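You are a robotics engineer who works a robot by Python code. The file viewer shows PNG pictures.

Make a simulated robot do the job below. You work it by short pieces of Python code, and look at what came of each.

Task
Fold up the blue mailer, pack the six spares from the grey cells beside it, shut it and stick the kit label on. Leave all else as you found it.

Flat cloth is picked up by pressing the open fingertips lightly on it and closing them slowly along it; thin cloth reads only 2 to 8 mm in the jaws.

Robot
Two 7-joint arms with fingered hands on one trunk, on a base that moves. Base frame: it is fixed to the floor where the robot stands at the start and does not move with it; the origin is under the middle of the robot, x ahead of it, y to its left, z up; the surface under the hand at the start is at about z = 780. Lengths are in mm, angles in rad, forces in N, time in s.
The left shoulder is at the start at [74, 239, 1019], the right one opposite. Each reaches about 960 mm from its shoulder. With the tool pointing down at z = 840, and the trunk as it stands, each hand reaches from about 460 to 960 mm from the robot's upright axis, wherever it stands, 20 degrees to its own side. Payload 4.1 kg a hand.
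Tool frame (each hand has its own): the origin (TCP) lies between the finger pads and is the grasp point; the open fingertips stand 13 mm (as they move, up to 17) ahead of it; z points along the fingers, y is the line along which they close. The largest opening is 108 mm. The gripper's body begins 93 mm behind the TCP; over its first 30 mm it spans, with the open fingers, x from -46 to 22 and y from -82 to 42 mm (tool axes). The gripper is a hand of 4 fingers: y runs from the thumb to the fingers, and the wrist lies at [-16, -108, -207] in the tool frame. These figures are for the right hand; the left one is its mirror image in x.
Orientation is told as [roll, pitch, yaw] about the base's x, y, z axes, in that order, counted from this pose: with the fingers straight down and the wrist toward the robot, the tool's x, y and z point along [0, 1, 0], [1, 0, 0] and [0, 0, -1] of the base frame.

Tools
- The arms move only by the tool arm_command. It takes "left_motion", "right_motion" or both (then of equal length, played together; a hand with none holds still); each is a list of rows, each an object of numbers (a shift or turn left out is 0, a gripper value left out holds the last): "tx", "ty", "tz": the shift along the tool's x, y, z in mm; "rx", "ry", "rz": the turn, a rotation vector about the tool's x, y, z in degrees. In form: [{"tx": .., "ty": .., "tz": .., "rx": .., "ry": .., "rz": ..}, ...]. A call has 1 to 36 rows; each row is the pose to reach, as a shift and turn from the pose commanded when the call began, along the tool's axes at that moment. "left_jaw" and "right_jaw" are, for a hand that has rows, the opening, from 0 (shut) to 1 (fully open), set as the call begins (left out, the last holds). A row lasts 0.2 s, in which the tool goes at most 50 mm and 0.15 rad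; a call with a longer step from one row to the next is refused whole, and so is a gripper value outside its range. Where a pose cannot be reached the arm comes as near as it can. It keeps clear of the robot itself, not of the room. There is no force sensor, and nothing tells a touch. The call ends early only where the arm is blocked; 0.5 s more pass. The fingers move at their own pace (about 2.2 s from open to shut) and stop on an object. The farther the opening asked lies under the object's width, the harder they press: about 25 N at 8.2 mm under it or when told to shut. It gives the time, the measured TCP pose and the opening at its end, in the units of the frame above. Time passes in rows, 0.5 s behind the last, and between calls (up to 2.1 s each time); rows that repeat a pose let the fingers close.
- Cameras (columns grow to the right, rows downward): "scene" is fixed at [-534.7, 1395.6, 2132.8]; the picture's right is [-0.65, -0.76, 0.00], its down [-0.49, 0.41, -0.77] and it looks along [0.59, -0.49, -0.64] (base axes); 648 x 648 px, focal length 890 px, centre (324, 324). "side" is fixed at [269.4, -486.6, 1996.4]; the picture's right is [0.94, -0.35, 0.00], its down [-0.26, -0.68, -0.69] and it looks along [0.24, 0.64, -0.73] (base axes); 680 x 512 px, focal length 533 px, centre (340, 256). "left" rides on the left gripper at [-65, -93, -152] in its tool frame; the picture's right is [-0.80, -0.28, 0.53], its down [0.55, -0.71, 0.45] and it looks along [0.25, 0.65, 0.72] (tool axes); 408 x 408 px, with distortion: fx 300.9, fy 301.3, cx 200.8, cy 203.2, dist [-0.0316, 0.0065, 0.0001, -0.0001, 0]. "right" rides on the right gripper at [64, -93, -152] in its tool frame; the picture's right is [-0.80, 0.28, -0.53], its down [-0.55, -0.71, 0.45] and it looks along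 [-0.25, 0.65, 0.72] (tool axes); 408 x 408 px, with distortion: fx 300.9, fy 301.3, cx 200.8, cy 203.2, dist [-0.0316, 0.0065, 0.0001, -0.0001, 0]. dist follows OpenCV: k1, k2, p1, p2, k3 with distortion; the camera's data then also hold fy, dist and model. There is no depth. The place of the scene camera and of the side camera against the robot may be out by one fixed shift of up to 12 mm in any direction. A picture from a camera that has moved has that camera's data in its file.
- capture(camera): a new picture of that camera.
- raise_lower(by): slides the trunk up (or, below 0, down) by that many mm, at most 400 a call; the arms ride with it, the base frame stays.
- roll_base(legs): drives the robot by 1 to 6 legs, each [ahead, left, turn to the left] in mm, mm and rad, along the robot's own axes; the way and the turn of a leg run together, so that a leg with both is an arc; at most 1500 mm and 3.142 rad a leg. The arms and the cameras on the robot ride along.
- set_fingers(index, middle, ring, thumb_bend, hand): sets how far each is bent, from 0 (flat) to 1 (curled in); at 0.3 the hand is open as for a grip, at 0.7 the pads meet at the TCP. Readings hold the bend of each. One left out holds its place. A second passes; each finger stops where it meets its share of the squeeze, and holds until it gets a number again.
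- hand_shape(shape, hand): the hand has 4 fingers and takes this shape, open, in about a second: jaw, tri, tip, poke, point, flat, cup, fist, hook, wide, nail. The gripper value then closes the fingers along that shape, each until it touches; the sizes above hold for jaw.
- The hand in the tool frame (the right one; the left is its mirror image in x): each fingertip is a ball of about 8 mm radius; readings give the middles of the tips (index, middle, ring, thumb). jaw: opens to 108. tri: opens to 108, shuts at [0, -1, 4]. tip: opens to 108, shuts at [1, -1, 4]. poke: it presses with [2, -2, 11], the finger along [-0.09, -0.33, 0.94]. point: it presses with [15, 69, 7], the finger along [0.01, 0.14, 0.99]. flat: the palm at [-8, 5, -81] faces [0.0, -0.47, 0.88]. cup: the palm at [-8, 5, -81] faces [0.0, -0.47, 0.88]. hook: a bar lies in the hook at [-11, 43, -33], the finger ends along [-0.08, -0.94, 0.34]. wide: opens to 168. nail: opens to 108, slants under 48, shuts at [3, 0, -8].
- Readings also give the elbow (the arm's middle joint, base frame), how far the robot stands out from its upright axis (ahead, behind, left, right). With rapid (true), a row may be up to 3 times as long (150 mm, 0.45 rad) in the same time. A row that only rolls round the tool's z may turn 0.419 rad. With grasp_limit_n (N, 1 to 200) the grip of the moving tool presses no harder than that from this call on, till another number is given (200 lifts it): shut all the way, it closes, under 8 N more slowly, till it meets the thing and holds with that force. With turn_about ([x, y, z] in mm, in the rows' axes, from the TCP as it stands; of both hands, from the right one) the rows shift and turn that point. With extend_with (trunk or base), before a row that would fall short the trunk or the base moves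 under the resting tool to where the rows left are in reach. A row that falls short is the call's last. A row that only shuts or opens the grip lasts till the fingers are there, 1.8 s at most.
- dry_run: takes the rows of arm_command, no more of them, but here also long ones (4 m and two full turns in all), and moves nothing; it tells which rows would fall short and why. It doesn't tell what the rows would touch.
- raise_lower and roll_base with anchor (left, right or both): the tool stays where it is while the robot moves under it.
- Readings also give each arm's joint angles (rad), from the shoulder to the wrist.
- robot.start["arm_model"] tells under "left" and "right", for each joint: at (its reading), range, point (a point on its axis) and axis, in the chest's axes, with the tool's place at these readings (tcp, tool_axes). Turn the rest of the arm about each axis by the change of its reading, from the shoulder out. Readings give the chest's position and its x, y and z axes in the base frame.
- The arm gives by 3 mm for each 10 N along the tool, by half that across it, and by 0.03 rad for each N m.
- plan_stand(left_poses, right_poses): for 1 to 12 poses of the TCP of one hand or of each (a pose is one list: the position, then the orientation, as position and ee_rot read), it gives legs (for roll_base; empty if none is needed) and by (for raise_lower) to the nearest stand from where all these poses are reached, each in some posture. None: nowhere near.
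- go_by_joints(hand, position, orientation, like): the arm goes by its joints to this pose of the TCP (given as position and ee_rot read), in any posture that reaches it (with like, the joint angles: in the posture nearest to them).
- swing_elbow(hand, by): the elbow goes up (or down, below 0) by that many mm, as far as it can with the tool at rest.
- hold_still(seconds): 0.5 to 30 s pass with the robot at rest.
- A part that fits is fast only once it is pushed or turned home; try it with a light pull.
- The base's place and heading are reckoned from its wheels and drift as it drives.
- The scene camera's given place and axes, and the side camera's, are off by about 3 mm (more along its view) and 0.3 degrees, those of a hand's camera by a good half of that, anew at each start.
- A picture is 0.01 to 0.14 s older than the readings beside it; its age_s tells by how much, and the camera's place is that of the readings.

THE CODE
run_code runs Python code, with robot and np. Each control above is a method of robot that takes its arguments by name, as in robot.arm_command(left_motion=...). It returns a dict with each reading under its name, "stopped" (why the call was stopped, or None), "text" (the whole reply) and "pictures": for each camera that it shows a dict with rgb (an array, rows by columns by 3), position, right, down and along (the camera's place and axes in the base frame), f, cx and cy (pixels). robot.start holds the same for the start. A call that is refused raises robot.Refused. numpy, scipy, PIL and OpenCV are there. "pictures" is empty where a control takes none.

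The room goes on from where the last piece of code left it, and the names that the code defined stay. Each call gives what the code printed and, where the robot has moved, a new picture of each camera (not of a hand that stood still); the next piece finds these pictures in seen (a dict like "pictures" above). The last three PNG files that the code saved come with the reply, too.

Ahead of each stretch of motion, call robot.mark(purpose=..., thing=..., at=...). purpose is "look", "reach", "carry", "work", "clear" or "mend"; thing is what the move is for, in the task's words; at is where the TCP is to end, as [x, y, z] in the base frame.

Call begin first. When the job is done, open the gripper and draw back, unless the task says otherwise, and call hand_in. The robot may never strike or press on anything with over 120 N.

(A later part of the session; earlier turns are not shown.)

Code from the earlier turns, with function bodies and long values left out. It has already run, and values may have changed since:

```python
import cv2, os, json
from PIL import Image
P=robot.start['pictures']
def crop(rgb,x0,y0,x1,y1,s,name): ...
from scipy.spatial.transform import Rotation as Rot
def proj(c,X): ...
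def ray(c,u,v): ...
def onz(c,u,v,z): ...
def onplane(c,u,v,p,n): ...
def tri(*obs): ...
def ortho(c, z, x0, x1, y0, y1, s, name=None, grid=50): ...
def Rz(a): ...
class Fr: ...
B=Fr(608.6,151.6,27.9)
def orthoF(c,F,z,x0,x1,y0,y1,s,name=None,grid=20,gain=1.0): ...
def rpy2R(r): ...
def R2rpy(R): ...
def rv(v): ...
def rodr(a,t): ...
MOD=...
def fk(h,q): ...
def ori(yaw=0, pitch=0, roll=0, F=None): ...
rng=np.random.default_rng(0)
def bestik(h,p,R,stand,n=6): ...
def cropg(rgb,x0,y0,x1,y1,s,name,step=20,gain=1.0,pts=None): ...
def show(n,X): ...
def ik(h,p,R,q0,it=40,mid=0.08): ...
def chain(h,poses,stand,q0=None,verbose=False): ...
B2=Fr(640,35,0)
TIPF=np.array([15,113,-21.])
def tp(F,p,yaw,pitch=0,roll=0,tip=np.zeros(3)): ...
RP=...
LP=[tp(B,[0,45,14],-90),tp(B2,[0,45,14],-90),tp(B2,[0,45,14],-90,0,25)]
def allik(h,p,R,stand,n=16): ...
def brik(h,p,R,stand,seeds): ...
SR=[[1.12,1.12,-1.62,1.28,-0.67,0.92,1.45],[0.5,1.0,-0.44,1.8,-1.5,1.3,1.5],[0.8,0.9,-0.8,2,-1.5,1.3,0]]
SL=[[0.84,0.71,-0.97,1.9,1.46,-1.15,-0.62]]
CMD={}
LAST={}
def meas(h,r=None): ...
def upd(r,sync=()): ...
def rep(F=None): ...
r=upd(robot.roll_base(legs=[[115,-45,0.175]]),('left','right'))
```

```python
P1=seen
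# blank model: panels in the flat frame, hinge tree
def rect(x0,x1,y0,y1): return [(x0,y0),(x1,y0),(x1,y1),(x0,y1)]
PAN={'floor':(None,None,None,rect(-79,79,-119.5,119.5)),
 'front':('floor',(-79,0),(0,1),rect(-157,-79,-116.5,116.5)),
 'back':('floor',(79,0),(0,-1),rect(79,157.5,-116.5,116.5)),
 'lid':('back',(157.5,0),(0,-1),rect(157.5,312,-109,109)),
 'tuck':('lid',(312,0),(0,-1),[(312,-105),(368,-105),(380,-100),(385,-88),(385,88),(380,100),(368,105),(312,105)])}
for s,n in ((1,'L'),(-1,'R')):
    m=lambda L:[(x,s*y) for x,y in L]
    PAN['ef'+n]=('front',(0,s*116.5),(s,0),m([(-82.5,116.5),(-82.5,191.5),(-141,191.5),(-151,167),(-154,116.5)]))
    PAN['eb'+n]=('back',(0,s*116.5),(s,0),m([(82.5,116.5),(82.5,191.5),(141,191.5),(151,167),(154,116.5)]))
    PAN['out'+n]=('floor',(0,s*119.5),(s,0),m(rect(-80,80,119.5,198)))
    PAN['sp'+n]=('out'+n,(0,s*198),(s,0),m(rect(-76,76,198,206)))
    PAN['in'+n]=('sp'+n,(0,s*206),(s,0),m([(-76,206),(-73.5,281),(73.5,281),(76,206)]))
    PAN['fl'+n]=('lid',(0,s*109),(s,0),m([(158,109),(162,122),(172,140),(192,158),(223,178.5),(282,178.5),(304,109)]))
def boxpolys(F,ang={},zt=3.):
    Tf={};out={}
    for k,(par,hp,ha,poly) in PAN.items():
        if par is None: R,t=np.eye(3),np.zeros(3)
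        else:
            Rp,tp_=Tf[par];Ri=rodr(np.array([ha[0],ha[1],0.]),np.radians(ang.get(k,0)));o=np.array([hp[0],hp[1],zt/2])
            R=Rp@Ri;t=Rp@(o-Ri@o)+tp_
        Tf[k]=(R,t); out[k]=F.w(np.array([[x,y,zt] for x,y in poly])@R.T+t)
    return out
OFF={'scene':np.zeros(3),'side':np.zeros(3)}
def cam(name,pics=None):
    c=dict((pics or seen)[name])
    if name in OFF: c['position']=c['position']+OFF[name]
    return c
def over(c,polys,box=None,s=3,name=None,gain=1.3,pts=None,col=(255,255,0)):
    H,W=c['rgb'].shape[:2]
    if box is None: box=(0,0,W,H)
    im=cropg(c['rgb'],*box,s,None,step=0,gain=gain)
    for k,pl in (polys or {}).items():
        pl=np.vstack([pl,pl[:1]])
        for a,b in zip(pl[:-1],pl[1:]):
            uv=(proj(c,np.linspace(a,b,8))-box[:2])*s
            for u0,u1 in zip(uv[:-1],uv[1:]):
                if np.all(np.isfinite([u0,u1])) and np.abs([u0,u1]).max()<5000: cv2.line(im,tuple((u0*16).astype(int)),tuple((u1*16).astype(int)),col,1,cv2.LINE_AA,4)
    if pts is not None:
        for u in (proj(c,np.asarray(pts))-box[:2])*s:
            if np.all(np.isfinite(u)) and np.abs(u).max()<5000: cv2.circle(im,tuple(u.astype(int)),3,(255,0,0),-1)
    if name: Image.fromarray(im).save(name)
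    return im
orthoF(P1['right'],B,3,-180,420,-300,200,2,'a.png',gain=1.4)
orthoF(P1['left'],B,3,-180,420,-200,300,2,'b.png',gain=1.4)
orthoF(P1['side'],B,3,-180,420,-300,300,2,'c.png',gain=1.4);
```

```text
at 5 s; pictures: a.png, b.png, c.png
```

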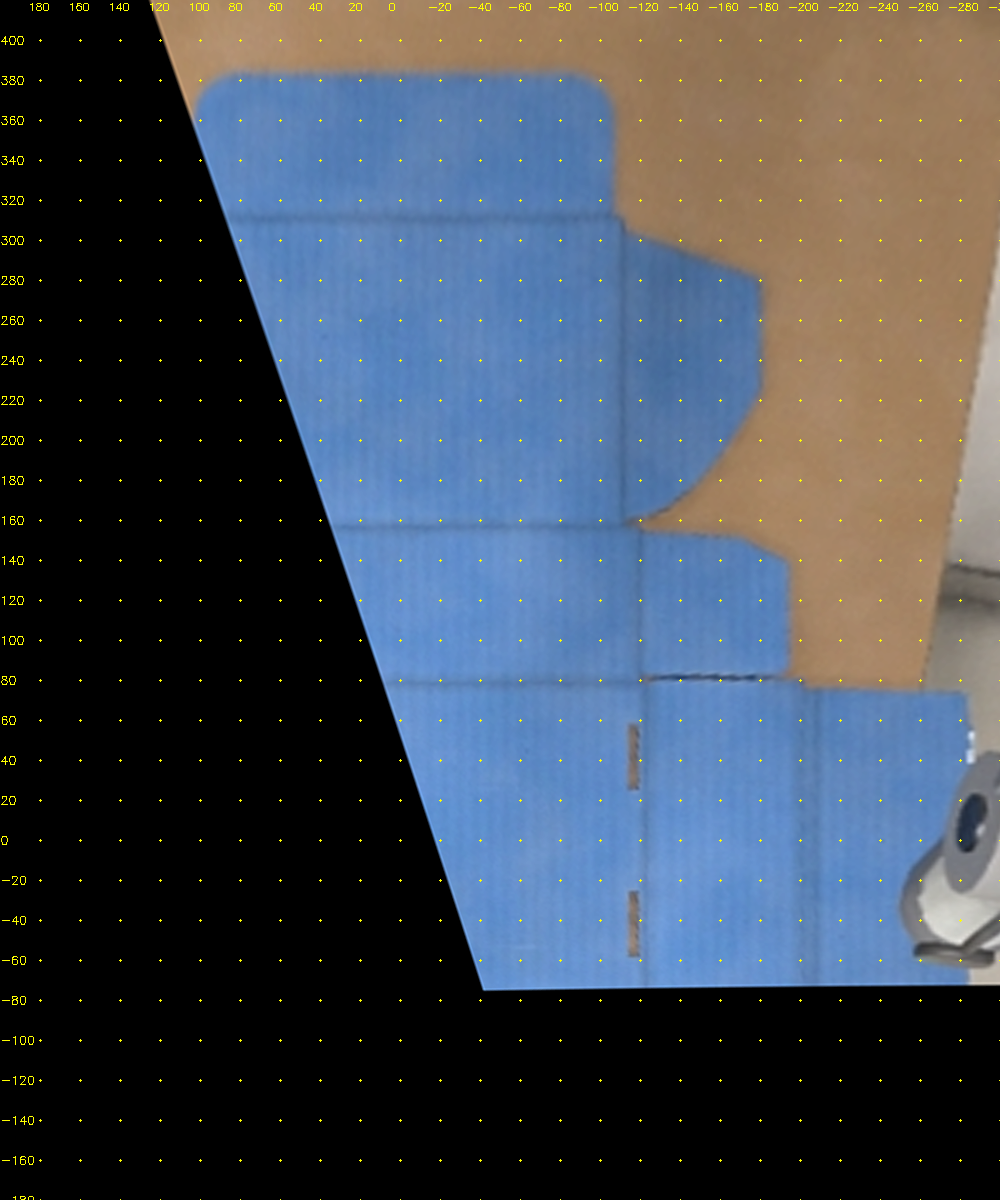

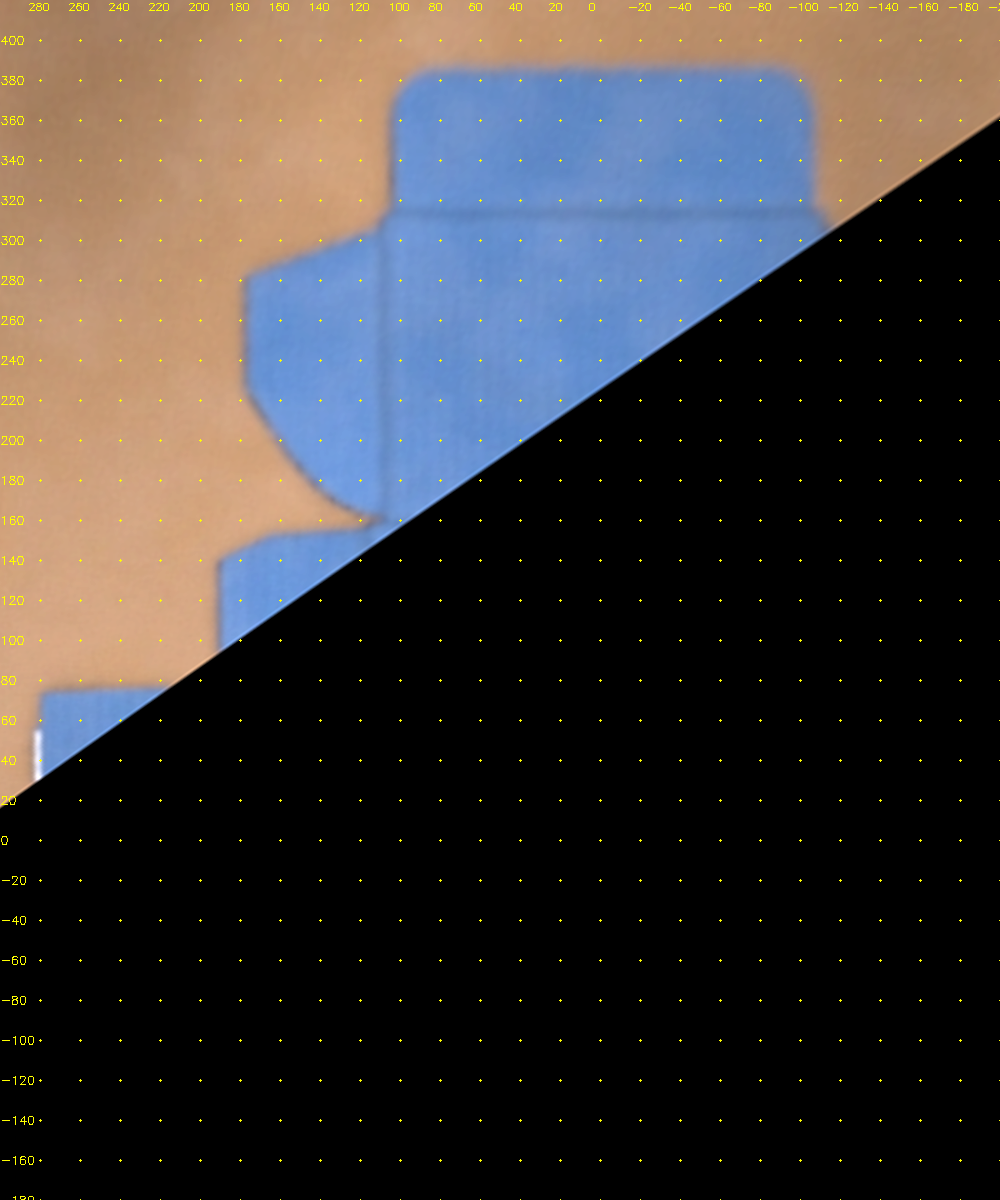

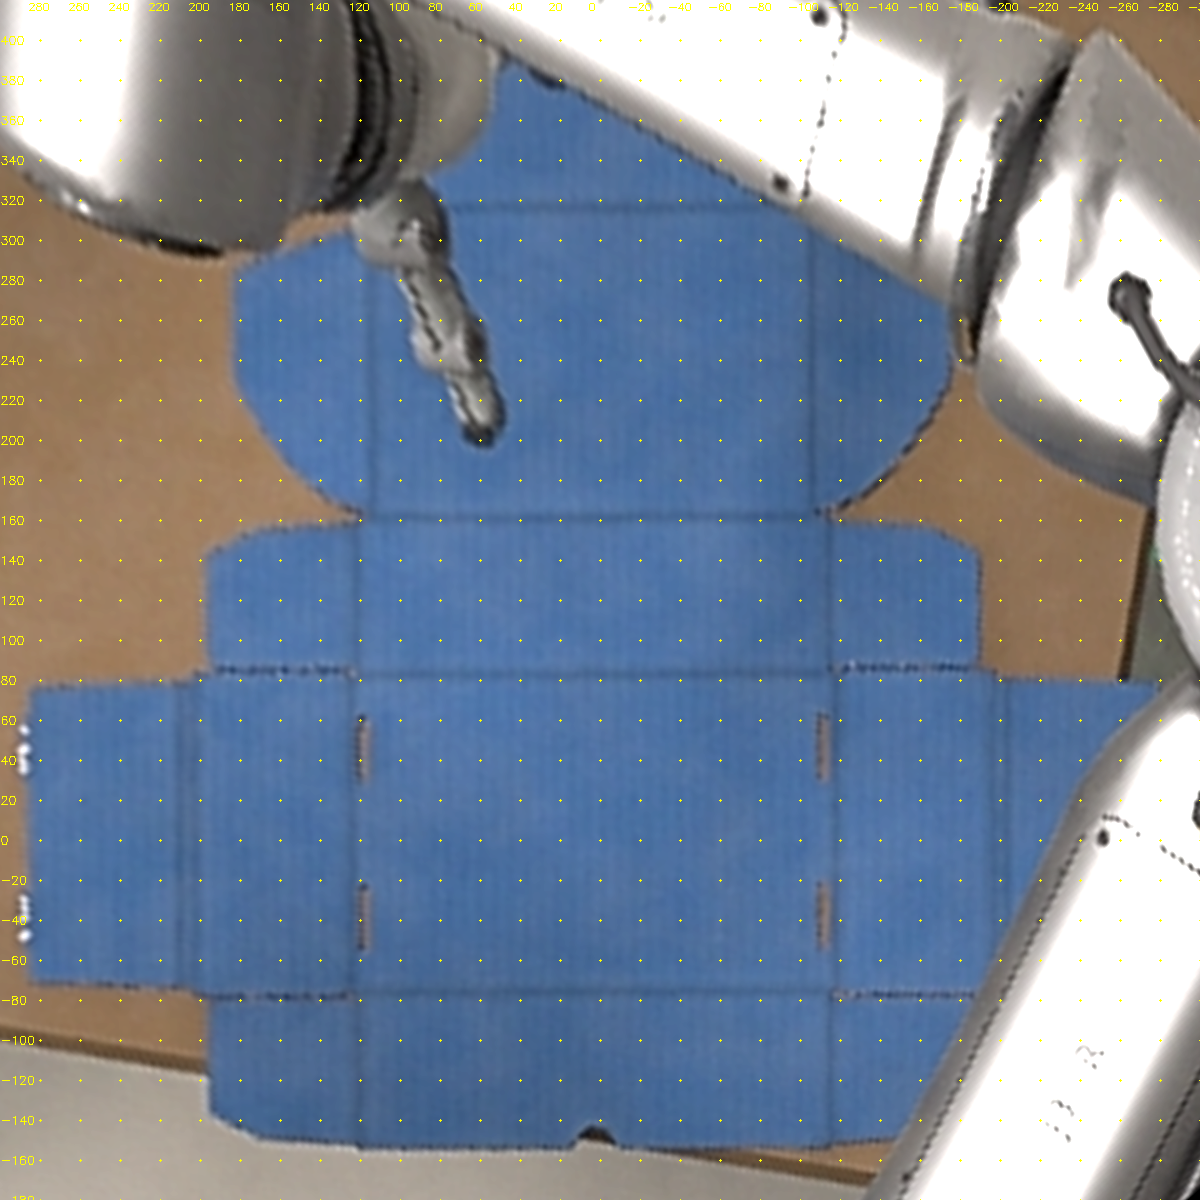

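```python
from scipy.spatial.transform import Slerp
from scipy.ndimage import gaussian_filter1d
OFF['side']=B.R@np.array([-4.5,-5.5,0])
o=B.w([0,-2,0]);B=Fr(o[0],o[1],27.9)
def dense(start,wps,v,w,rnd):
    # wps: (p,R) or (p,R,speed in mm a row); returns poses against a clock in rows
    ps=[start[0]];qs=[Rot.from_matrix(start[1])];ts=[0.]
    for wp in wps:
        vv=wp[2] if len(wp)>2 else v
        q=Rot.from_matrix(wp[1]); d=max(np.linalg.norm(wp[0]-ps[-1])/vv,(q*qs[-1].inv()).magnitude()/w,1e-3)
        ps.append(np.array(wp[0],float));qs.append(q);ts.append(ts[-1]+d)
    ts=np.array(ts);N=max(int(ts[-1]*20),20);t=np.linspace(0,ts[-1],N+1)
    p=np.stack([np.interp(t,ts,np.array(ps)[:,i]) for i in range(3)],1)
    Q=Slerp(ts,Rot.concatenate(qs))(np.clip(t,0,ts[-1])).as_quat()
    for i in range(1,len(Q)):
        if Q[i]@Q[i-1]<0: Q[i]*=-1
    if rnd>0:
        sg=rnd*N/ts[-1]; pad=int(2.5*sg)+1
        f=lambda A: gaussian_filter1d(np.pad(A,((pad,pad),(0,0)),'edge'),sg,axis=0,mode='nearest',truncate=2.4)
        p=f(p);Q=f(Q); return p,Q,ts[-1]*(len(p)-1)/N
    return p,Q,ts[-1]
def rows_of(h,D,n,start=None):
    p,Q,_=D;p0,Ra=start or CMD[h];idx=np.linspace(0,len(p)-1,n+1)[1:];rows=[];poses=[]
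    for i in idx:
        a=int(np.floor(i));b=min(a+1,len(p)-1);f=i-a
        pp=p[a]*(1-f)+p[b]*f;R=Rot.from_quat(Q[a]*(1-f)+Q[b]*f).as_matrix()
        t=Ra.T@(pp-p0);r=np.degrees(Rot.from_matrix(Ra.T@R).as_rotvec())
        rows.append(dict(tx=float(t[0]),ty=float(t[1]),tz=float(t[2]),rx=float(r[0]),ry=float(r[1]),rz=float(r[2])));poses.append((pp,R))
    return rows,poses
def go(left=None,right=None,v=40,w=0.13,rnd=0.5,dry=False,lj=None,rj=None,**kw):
    W={h:x for h,x in (('left',left),('right',right)) if x}
    D={h:dense(CMD[h],W[h],v,w,rnd) for h in W}; n=int(np.ceil(max(d[2] for d in D.values())-1e-6))
    assert n<=36,n
    args={};ends={}
    for h in W:
        args[h+'_motion'],ps=rows_of(h,D[h],n);ends[h]=ps[-1];LAST['path_'+h]=ps
    if dry:
        r=robot.dry_run(**args);print('rows',n,r['text']);return r
    if lj is not None: args['left_jaw']=lj
    if rj is not None: args['right_jaw']=rj
    r=upd(robot.arm_command(**args,**kw))
    for h in W: CMD[h]=ends[h]
    if r['stopped']: print('STOPPED',r['stopped'],r['text'][:600])
    return r
def mark(purpose,thing,pose): robot.mark(purpose=purpose,thing=thing,at=[round(float(x),1) for x in pose[0]])
L1=[tp(B,[-10,200,220],-55,0),tp(B,[10,45,35],-90,-1)]
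R1=[tp(B,[-150,20,200],10,0,0,TIPF),tp(B,[-185,85,20],22,0,0,TIPF)]
go(L1,R1,dry=True)
st=(115.7,-34.8,9.9,1193)
print([brik('right',*P_,st,SR) for P_ in R1+[tp(B,[-145,100,-20],22,0,0,TIPF),tp(B,[-55,100,55],22,0,0,TIPF)]])
print(B.l(CMD['right'][0]),B.l(CMD['left'][0]))
```

```text
rows 17 left hand would fall short: row 9, 13, 14, 15, 16, 17 (row 9: joint 1, 4 at its end (1 is at the shoulder); short by 29.0 mm and 0.052 rad; another posture of the arm reaches the last pose; with extend_with the robot looks for a place from which the rows are in reach)
right hand would fall short: row 10, 11, 12, 13, 14, 15, 16, 17 (row 10: joint 4 at its end (1 is at the shoulder); short by 37.0 mm and 0.052 rad; the last pose is in reach with the trunk moved by 50.0 mm; with extend_with the robot looks for a place from which the rows are in reach)
left fingertips at the last pose, as now bent (base frame): [[615.0, 135.0, 811.0], [633.0, 144.0, 811.0], [649.0, 152.0, 815.0], [572.0, 251.0, 816.0]]
right fingertips at the last pose, as now bent (base frame): [[376.0, 94.0, 776.0], [391.0, 82.0, 776.0], [405.0, 71.0, 780.0], [310.0, -10.0, 778.0]]
[-1.0, 0.13, 0.08, 0.3]
[  16.50109044 -101.89785375  382.7       ] [ 76.25787325 383.45482926 445.        ]
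at 5 s; pictures: scene, side
```

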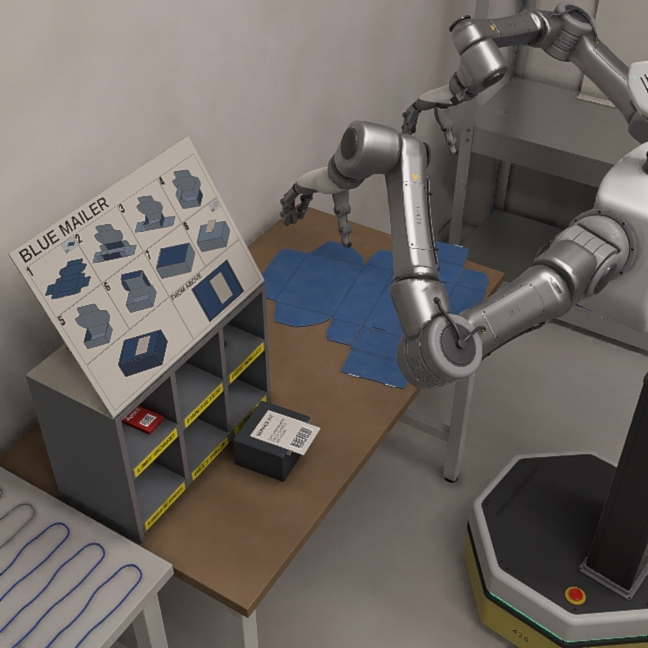

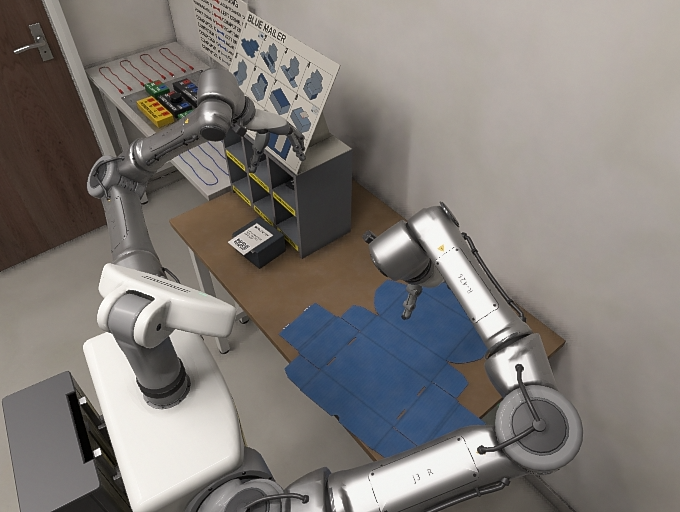

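```python
robot.mark(purpose='reach',thing='front wall of the blue mailer',at=[340,60,780])
r=upd(robot.set_fingers(index=0,middle=1,ring=1,hand='right'))
print(r['right_fingertips'],r['right_bend'],r['right_shape'])
TIPF=np.array(r['right_fingertips'][0])
L1=[tp(B,[50,240,200],-65,0),tp(B,[10,45,35],-90,-1)]
R1=[tp(B,[-10,-10,190],5,3,0,TIPF),tp(B,[-130,50,70],20,12,0,TIPF),tp(B,[-180,86,5],22,18,0,TIPF)]
go(L1,R1,dry=True);
```

```text
[[11.8, 92.9, -15.2], [-10.5, -10.4, -23.7], [-27.7, -13.2, -21.9], [-6.3, -60.5, 2.3]] [0.08, 0.82, 0.8, 0.31] fingers
rows 17 right hand would fall short: row 14, 15, 16, 17 (row 14: the arm would meet the robot's body; short by 16.0 mm and 0.017 rad; another posture of the arm reaches the last pose; with extend_with the robot looks for a place from which the rows are in reach)
left fingertips at the last pose, as now bent (base frame): [[615.0, 135.0, 811.0], [633.0, 144.0, 811.0], [649.0, 152.0, 815.0], [572.0, 251.0, 816.0]]
right fingertips at the last pose, as now bent (base frame): [[409.0, 141.0, 786.0], [361.0, 48.0, 761.0], [372.0, 36.0, 760.0], [332.0, 21.0, 722.0]]
at 7 s; pictures: scene, right, side
```

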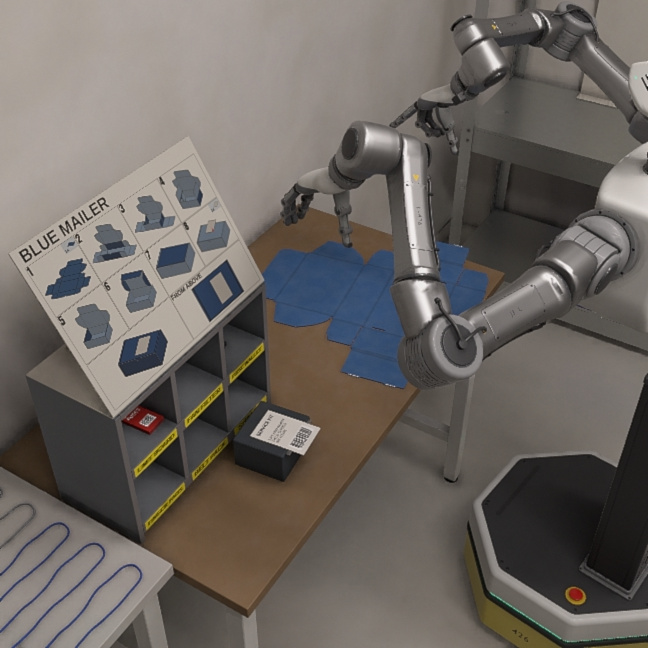

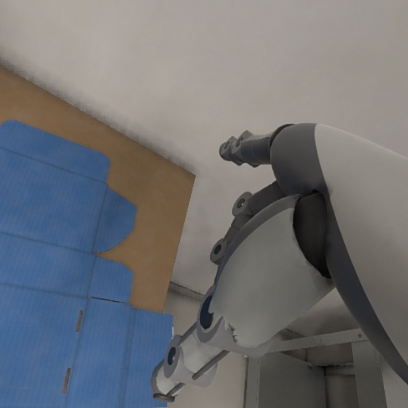

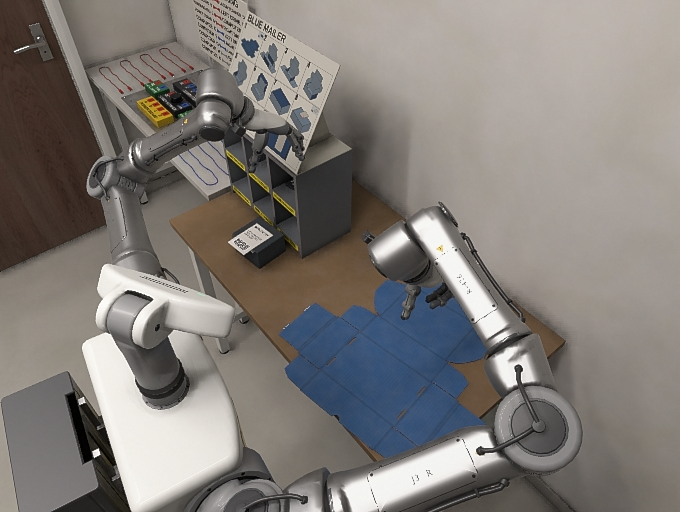

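```python
r=robot.capture(camera='right'); print(r.keys()); print(r['text'])
cropg(r['pictures']['right']['rgb'],130,100,408,408,3,'a.png',step=0,gain=1.3);
```

```text
dict_keys(['stopped', 'text', 'taken', 'pictures'])
taken
at 7 s; pictures: a.png
```

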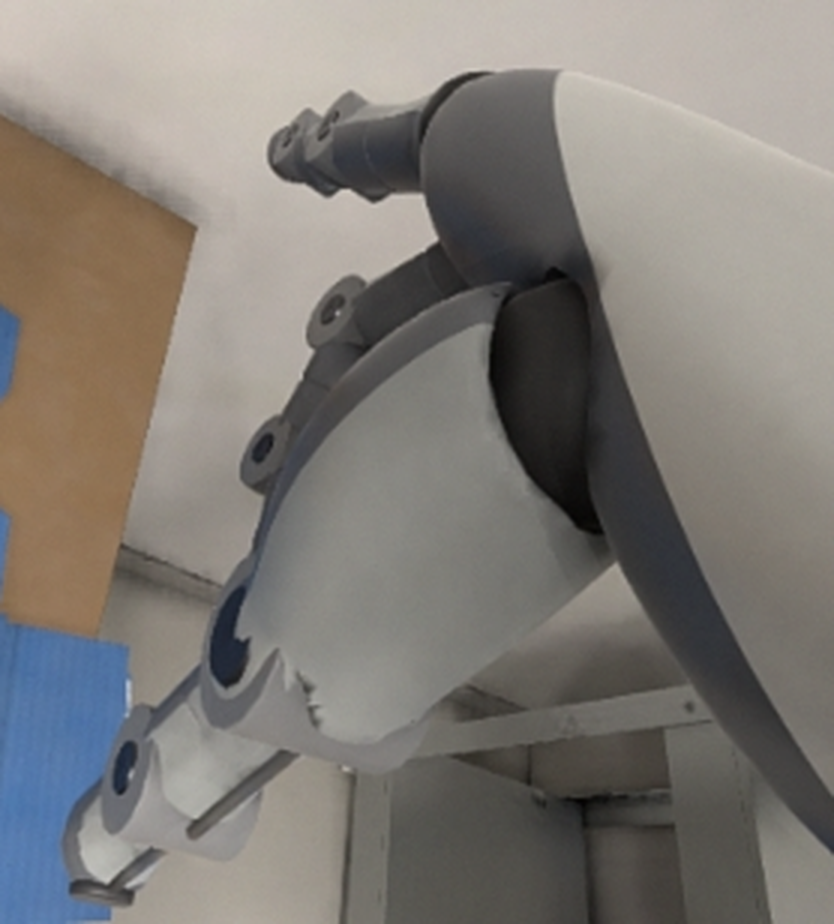

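```python
def toolcam(c,pose):
    p,R=pose; d=dict(c); d['position']=R.T@(c['position']-p)
    for k in ('right','down','along'): d[k]=R.T@c[k]
    return d
d=robot.dry_run(right_motion=[{'tx':0}]); print(d.keys(),d['text'])
import re,ast
tips=np.array(ast.literal_eval(re.search(r'(\[\[.*\]\])',d['text']).group(1)))
p,R=meas('right'); print(((tips-p)@R).round(1))
ct=toolcam(r['pictures']['right'],meas('right')); print(ct['position'])
for n,u,x in [('DIP',(130+290/3,100+135/3),22),('PIP',(130+330/3,100+122/3),22),('mPIP',(130+335/3,100+312/3),-1),('mDIP',(130+263/3,100+448/3),-1),('thIP',(130+125/3,100+768/3),4),('thMCP',(130+228/3,100+640/3),8),('nail',(130+100/3,100+893/3),-7)]:
    print(n,onplane(ct,*u,[x,0,0],[1,0,0]).round())
ct0=toolcam(P['right'],meas('right',robot.start))
for n,u,x in [('DIP',(130+278/3.5,100+278/3.5),17),('PIP',(130+338/3.5,100+235/3.5),19)]:
    print('open',n,onplane(ct0,*u,[x,0,0],[1,0,0]).round())
print(proj(ct0,np.array(robot.start['right_fingertips'])).round(1))
```

```text
dict_keys(['stopped', 'text', 'every row is in reach', 'right fingertips at the last pose, as now bent (base frame)', 'pictures']) every row is in reach
right fingertips at the last pose, as now bent (base frame): [[759.0, 94.0, 1179.0], [661.0, 54.0, 1187.0], [661.0, 38.0, 1186.0], [611.0, 49.0, 1162.0]]
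[[ 11.8  91.8 -14.1]
 [-10.9 -11.5 -22. ]
 [-26.7 -14.3 -21. ]
 [ -7.3 -61.6   3.1]]
[  65.45798581  -92.12748573 -150.47348095]
DIP [ 22.  73. -31.]
PIP [ 22.  59. -50.]
mPIP [ -1.  34. -31.]
mDIP [ -1.   5. -18.]
thIP [  4. -57. -15.]
thMCP [  8. -43. -43.]
nail [ -7. -71.   3.]
open DIP [ 17.  58. -10.]
open PIP [ 19.  47. -37.]
[[209.9 192.9]
 [229.  205.9]
 [249.7 215.8]
 [170.1 373.8]]
at 7 s; pictures: scene, side
```

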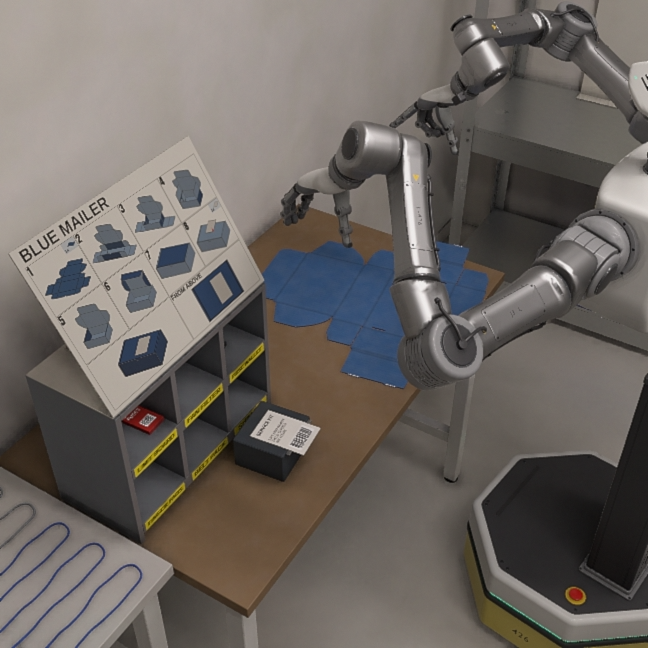

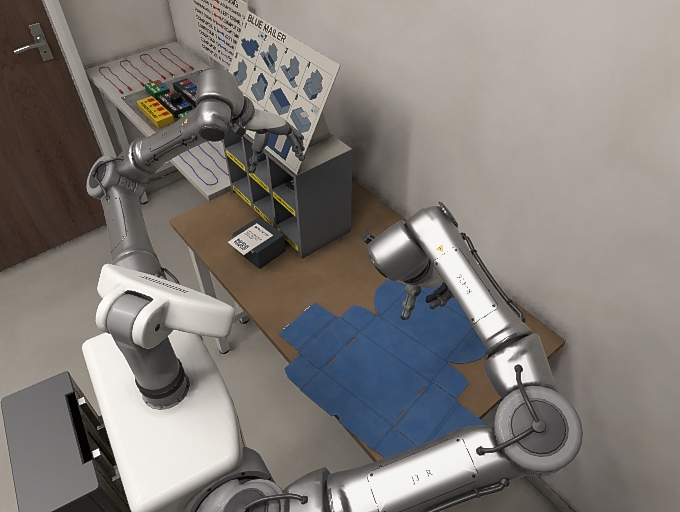

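```python
def dr(left=None,right=None,v=40,w=0.13,rnd=0.5):
    W={h:x for h,x in (('left',left),('right',right)) if x}
    D={h:dense(CMD[h],W[h],v,w,rnd) for h in W}; n=min(36,int(np.ceil(max(d[2] for d in D.values())-1e-6)))
    t=robot.dry_run(**{h+'_motion':rows_of(h,D[h],n)[0] for h in W})['text']
    return 'n=%d '%n+' | '.join(l[:260] for l in t.split('\n') if 'fingertips' not in l)
for yw,pt in [(22,0),(30,0),(30,10),(38,10),(38,18),(45,15)]:
    R1=[tp(B,[-10,-10,190],8,pt/4,0,TIPF),tp(B,[-130,60,70],yw,pt*0.7,0,TIPF),tp(B,[-172,92,10],yw,pt,0,TIPF),tp(B,[-165,96,-22],yw,pt,0,TIPF),tp(B,[-146,102,-22],yw,pt,0,TIPF),tp(B,[-130,102,30],yw,pt,0,TIPF),tp(B,[-55,95,55],yw,pt,0,TIPF)]
    print(yw,pt,dr(L1,R1))
```

```text
22 0 n=20 every row is in reach
30 0 n=20 every row is in reach
30 10 n=20 right hand would fall short: row 13, 14, 15, 16, 17, 18 (row 13: joint 5 at its end (1 is at the shoulder); short by 29.0 mm and 0.017 rad; another posture of the arm reaches the last pose; with extend_with the robot looks for a place from which the rows are i
38 10 n=20 right hand would fall short: row 15 (row 15: joint 5, 7 at its end (1 is at the shoulder); short by 9.0 mm and 0.0 rad; another posture of the arm reaches the last pose; with extend_with the robot looks for a place from which the rows are in reach)
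38 18 n=20 right hand would fall short: row 14, 15 (row 14: joint 5, 7 at its end (1 is at the shoulder); short by 9.0 mm and 0.017 rad; another posture of the arm reaches the last pose; with extend_with the robot looks for a place from which the rows are in reach)
45 15 n=21 every row is in reach
at 7 s; pictures: scene, side
```

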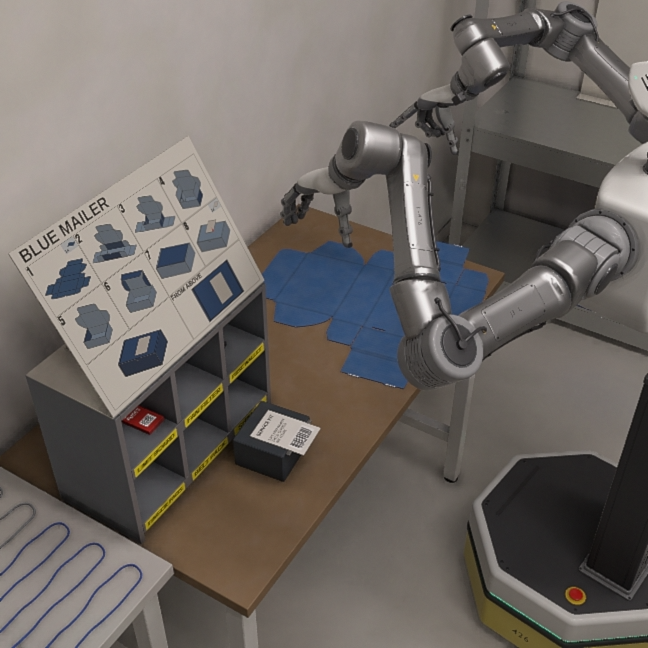

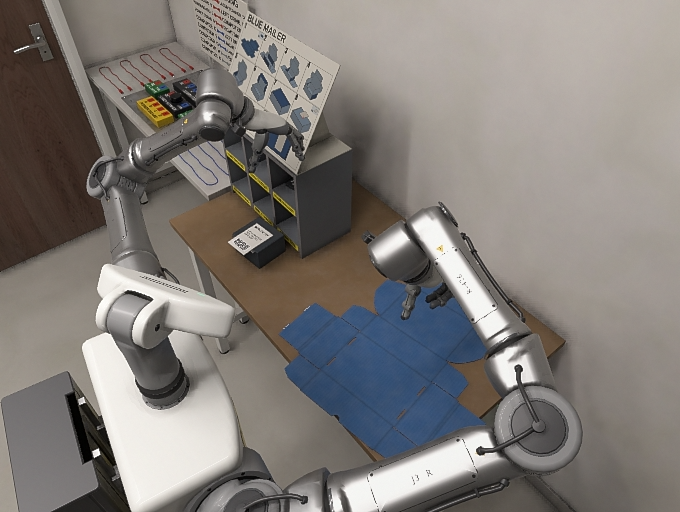

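```python
def drl(**W):
    args={}
    for h,wps in W.items():
        p0,Ra=CMD[h];rows=[]
        for wp in wps:
            t=Ra.T@(wp[0]-p0);r=np.degrees(Rot.from_matrix(Ra.T@wp[1]).as_rotvec())
            rows.append(dict(zip(('tx','ty','tz','rx','ry','rz'),map(float,[*t,*r]))))
        args[h+'_motion']=rows
    t=robot.dry_run(**args)['text']
    return ' | '.join(l[:400] for l in t.split('\n') if 'fingertips' not in l)
yw,pt=28,3
R1=[tp(B,[-10,-10,190],8,pt/4,0,TIPF),tp(B,[-130,60,70],yw,pt*0.7,0,TIPF),tp(B,[-172,92,10],yw,pt,0,TIPF),tp(B,[-165,96,-22],yw,pt,0,TIPF),tp(B,[-146,102,-22],yw,pt,0,TIPF),tp(B,[-130,102,30],yw,pt,0,TIPF),tp(B,[-55,95,55],yw,pt,0,TIPF)]
R2=[tp(B2,[-170,-100,100],60,0,0,TIPF),tp(B2,[0,-300,80],85,10,0,TIPF),tp(B2,[158,-200,0],92,20,0,TIPF),tp(B2,[158,-100,-12],92,22,0,TIPF),tp(B2,[60,-100,70],95,15,0,TIPF),tp(B2,[92,-172,35],100,0,0,TIPF),tp(B2,[-92,-172,35],70,0,0,TIPF),tp(B2,[0,-265,-12],90,20,0,TIPF),tp(B2,[0,-125,125],90,0,0,TIPF),tp(B2,[0,-116,35],90,0)]
print(drl(right=R1+R2))
for P_ in (R1[4],R1[6]):
    for q,mg,e in allik('right',*P_,st,24): print('  ',q.round(2),round(mg,2),e.round())
    print()
```

```text
right hand would fall short: row 8, 9 (row 8: joint 4 at its end (1 is at the shoulder); short by 148.0 mm and 0.052 rad; another posture of the arm reaches the last pose; with extend_with the robot looks for a place from which the rows are in reach)
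   [-0.11  0.16 -1.18  2.21 -0.25 -1.36  0.31] 0.31 [ 199. -297.  811.]
   [ 0.23  0.34 -1.43  2.23 -0.2  -1.39  0.76] 0.29 [ 334. -338.  833.]

   [ 0.3   0.14 -1.11  2.23  0.02 -1.58  0.5 ] 0.29 [ 355. -258.  831.]
   [ 1.36  0.42 -1.61  2.13 -2.62  1.18 -1.7 ] 0.25 [ 619. -224. 1138.]
   [ 1.    0.45 -1.68  2.27  0.18 -1.35  1.37] 0.24 [ 572. -286. 1011.]
at 7 s; pictures: scene, side
```

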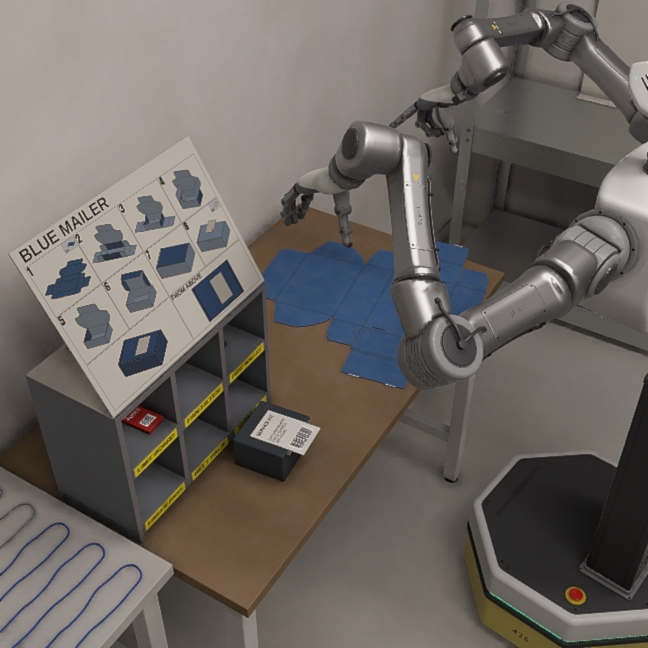

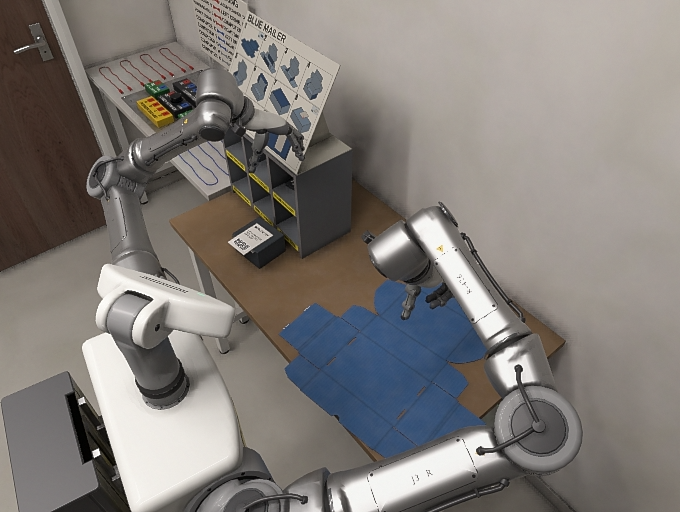

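```python
yw,pt=26,0
L1=[tp(B,[50,240,200],-65,0),tp(B,[12,50,55],-90,-1),(*tp(B,[10,45,12],-90,-1),15)]
R1=[tp(B,[-10,-10,190],8,0,0,TIPF),tp(B,[-130,60,80],yw,pt,0,TIPF),tp(B,[-180,95,15],yw,pt,0,TIPF)]
print(dr(L1,R1))
mark('reach','blue mailer',L1[-1])
go(L1,R1); rep(B); print(LAST['r']['right_fingertips'])
```

```text
n=19 every row is in reach
t 11.4 stopped None base [115.5, -34.8, 0.173] chest z 1194.8
left tcp [ 9.4 44.3 15.8] err [-0.6 -0.7  3.8] [-0.9 -0.5 -0. ] gap 106.7 bend [0.3, 0.31, 0.3, 0.3] 
   tips [[0.6, -16.9, 11.3], [18.4, -16.6, 11.8], [37.3, -17.9, 16.2], [16.3, 105.2, 14.1]] 
   q [0.391, 0.745, -0.628, 2.145, 1.037, -1.241, -0.269]
right tcp [-261.2   43.6    1.1] err [-2.8 -0.   1.3] [-0.2 -0.2  0.1] gap 157.1 bend [0.0, 1.0, 1.0, 0.3] 
   tips [[-171.1, 102.5, 31.6], [-262.7, 31.4, 63.2], [-258.7, 15.4, 68.9], [-312.7, 11.4, -1.2]] 
   q [1.154, 0.271, -1.705, 2.368, -2.815, 1.593, -1.56]
[[13.1, 106.8, -30.5], [-10.6, -6.7, -62.1], [-26.8, -10.1, -67.7], [-6.3, -60.5, 2.3]]
at 11 s; pictures: scene, right, left, side
```

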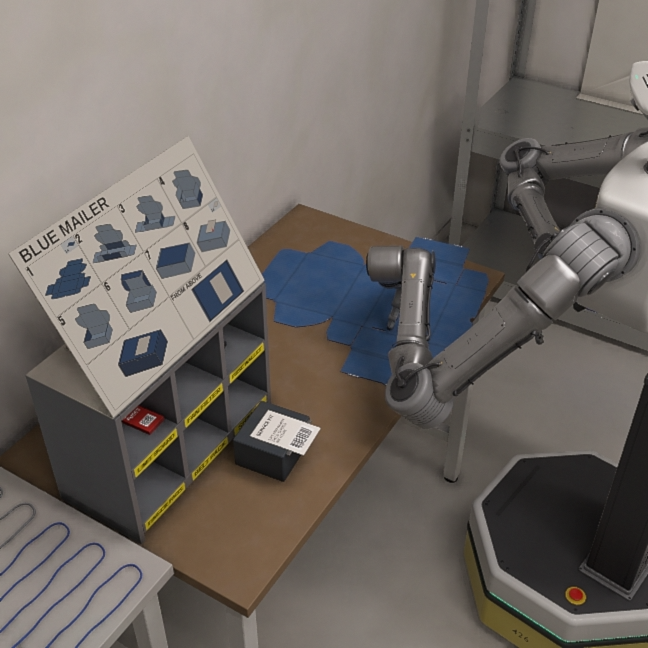

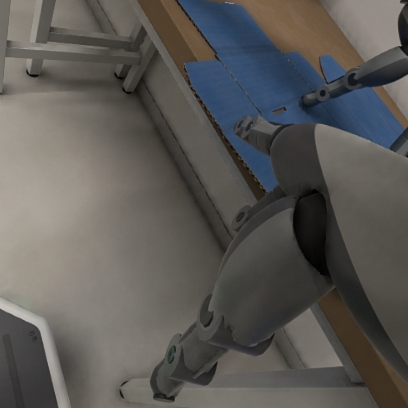

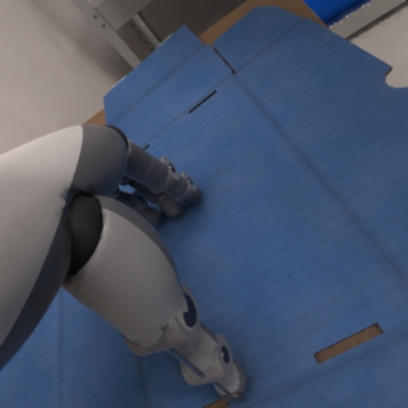

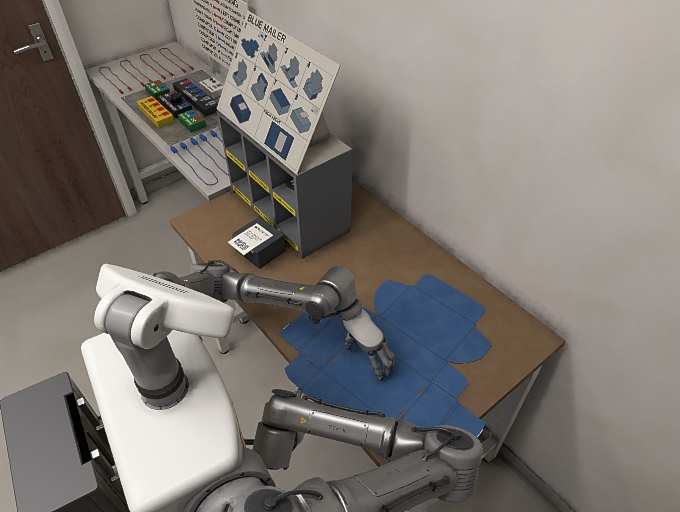

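```python
TIPF=np.array([13.1,106.8,-30.5])
Pa=seen
over(cam('right'),boxpolys(B),(130,0,408,260),4,'a.png')
over(cam('left'),boxpolys(B),None,2.5,'b.png')
c=cam('right')
for u in [(150,0),(187,82),(255,185)]: print(B.l(onz(c,*u,780)).round(1))
cropg(c['rgb'],130,0,330,200,5,'c.png',gain=1.4);
```

```text
[-115.1  273.4    0. ]
[-150.8  171.5    0. ]
[-162.4   61.2    0. ]
at 11 s; pictures: a.png, b.png, c.png
```

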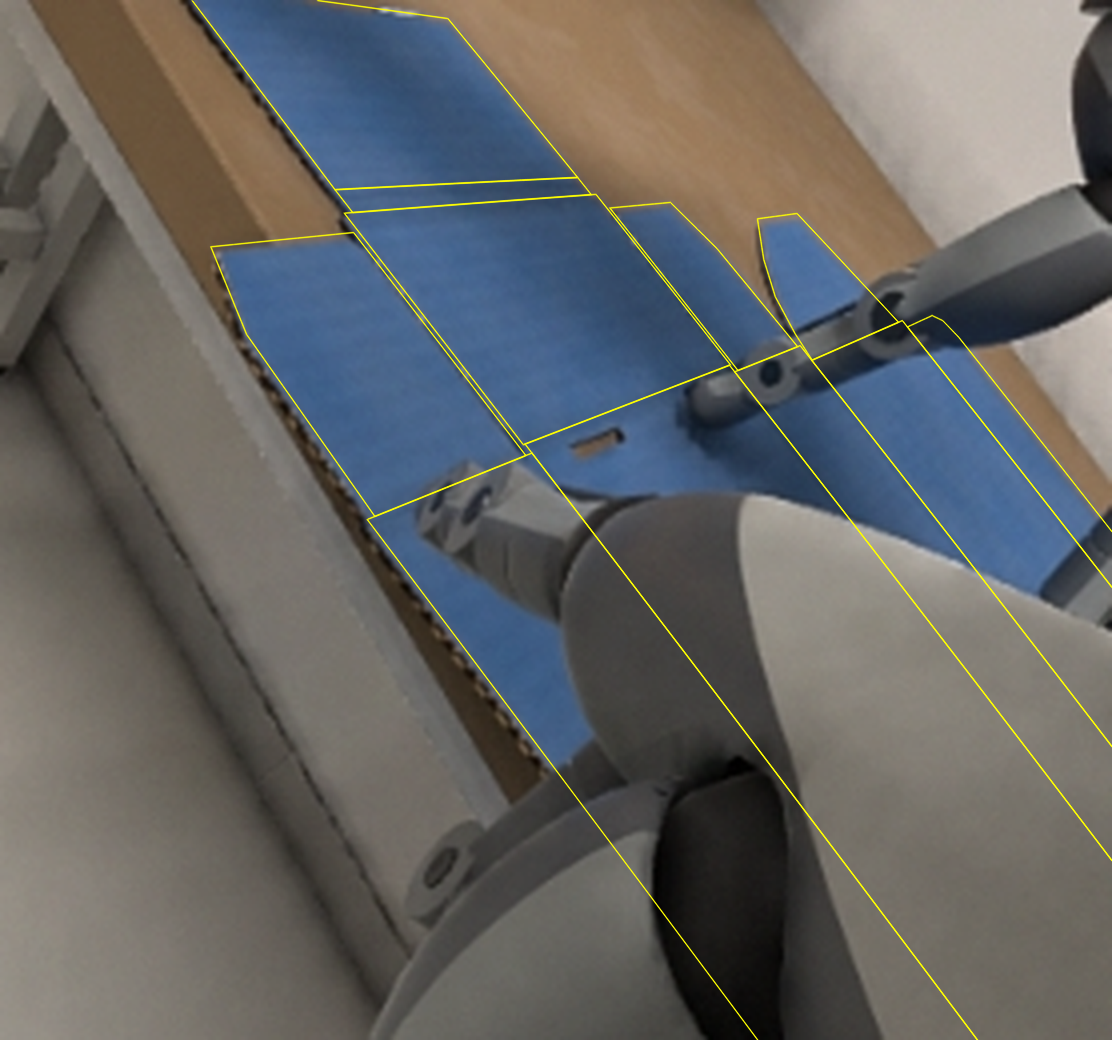

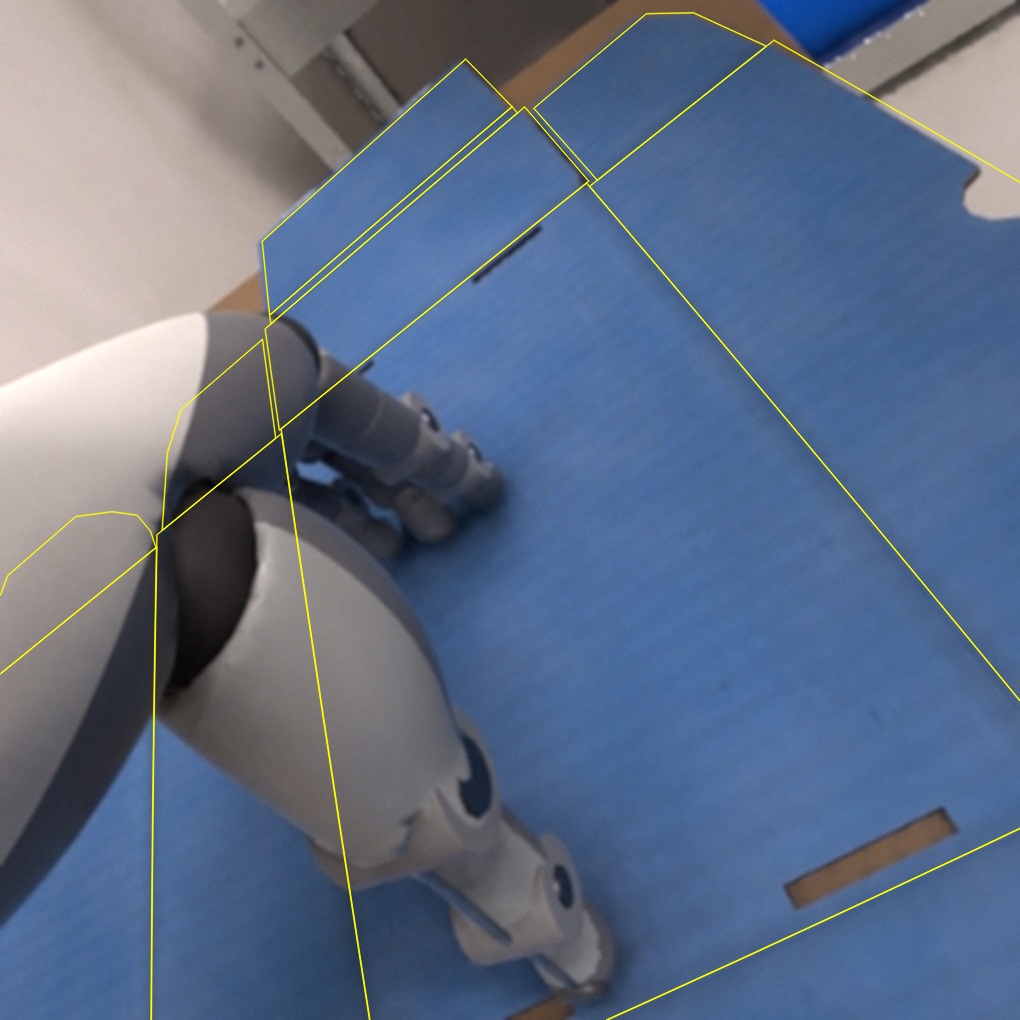

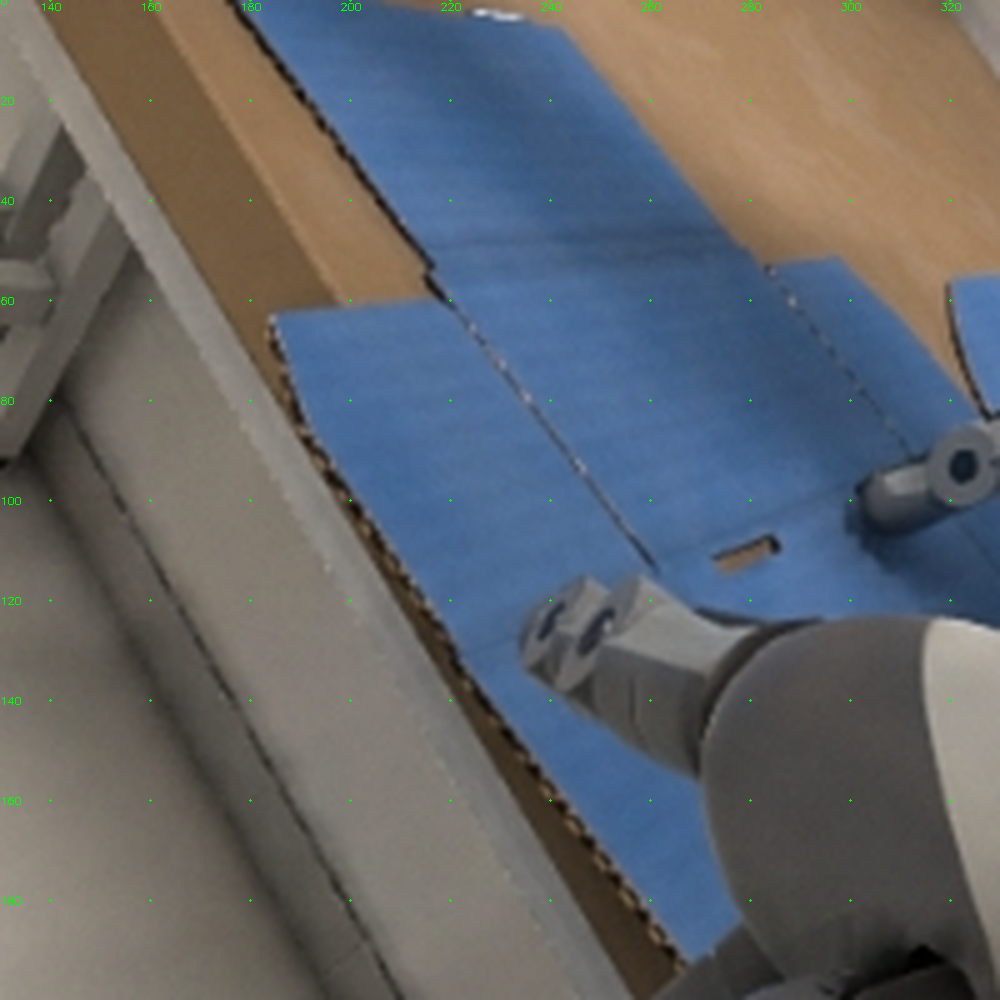

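```python
print([B.l(onz(c,*u,780)).round(1) for u in [(162,0),(197,60)]])
def arc(th,r,off=9.):
    t=np.radians(th); return -r*np.cos(t)-off*np.sin(t), 1.5+r*np.sin(t)-off*np.cos(t)
R1=[tp(B,p,yw,0,0,TIPF) for p in [(-175,102,0),(-172,104,-25),(-146,106,-25)]]
R2=[(*tp(B,p,yw,0,0,TIPF),14) for p in [(-145,106,-6),(-142,105,9)]]
for th,r_ in [(30,62),(45,59),(60,58),(75,58),(88,58),(98,58)]:
    a,z=arc(th,r_); R2.append((*tp(B,(-79+a,100,z),yw,0,0,TIPF),14))
t=dr(None,R1+R2,v=20,rnd=0.35); print(t)
if 'every row' in t:
    mark('reach','front wall of the blue mailer',R1[-1]); go(None,R1,v=20,rnd=0.35); rep(B)
    c1=robot.capture(camera='right')['pictures']['right']; cropg(c1['rgb'],130,0,330,200,5,'a.png',gain=1.4,step=0)
```

```text
[array([-96. , 275.4,   0. ]), array([-114.1,  194.3,    0. ])]
n=15 every row is in reach
t 12.9 stopped None base [115.6, -34.8, 0.173] chest z 1194.2
left tcp [ 9.5 44.4 16.2] err [-0.5 -0.6  4.2] [-0.9 -0.5 -0.1] gap 105.6 bend [0.3, 0.3, 0.3, 0.3] 
   tips [[0.7, -16.8, 11.7], [19.4, -16.9, 11.1], [37.4, -17.9, 16.6], [16.5, 105.3, 14.5]] 
   q [0.391, 0.747, -0.627, 2.147, 1.038, -1.243, -0.269]
right tcp [-238.1   45.3  -53.8] err [-1.8 -2.1  1.7] [-0.2 -0.2  0.1] gap 157.1 bend [0.0, 1.0, 1.0, 0.3] 
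   tips [[-148.0, 104.2, -23.3], [-239.6, 33.1, 8.3], [-235.6, 17.1, 14.0], [-289.7, 13.1, -56.1]] 
   q [1.361, 0.138, -1.96, 2.201, -2.841, 1.393, -1.244]
at 13 s; pictures: scene, right, side, a.png
```

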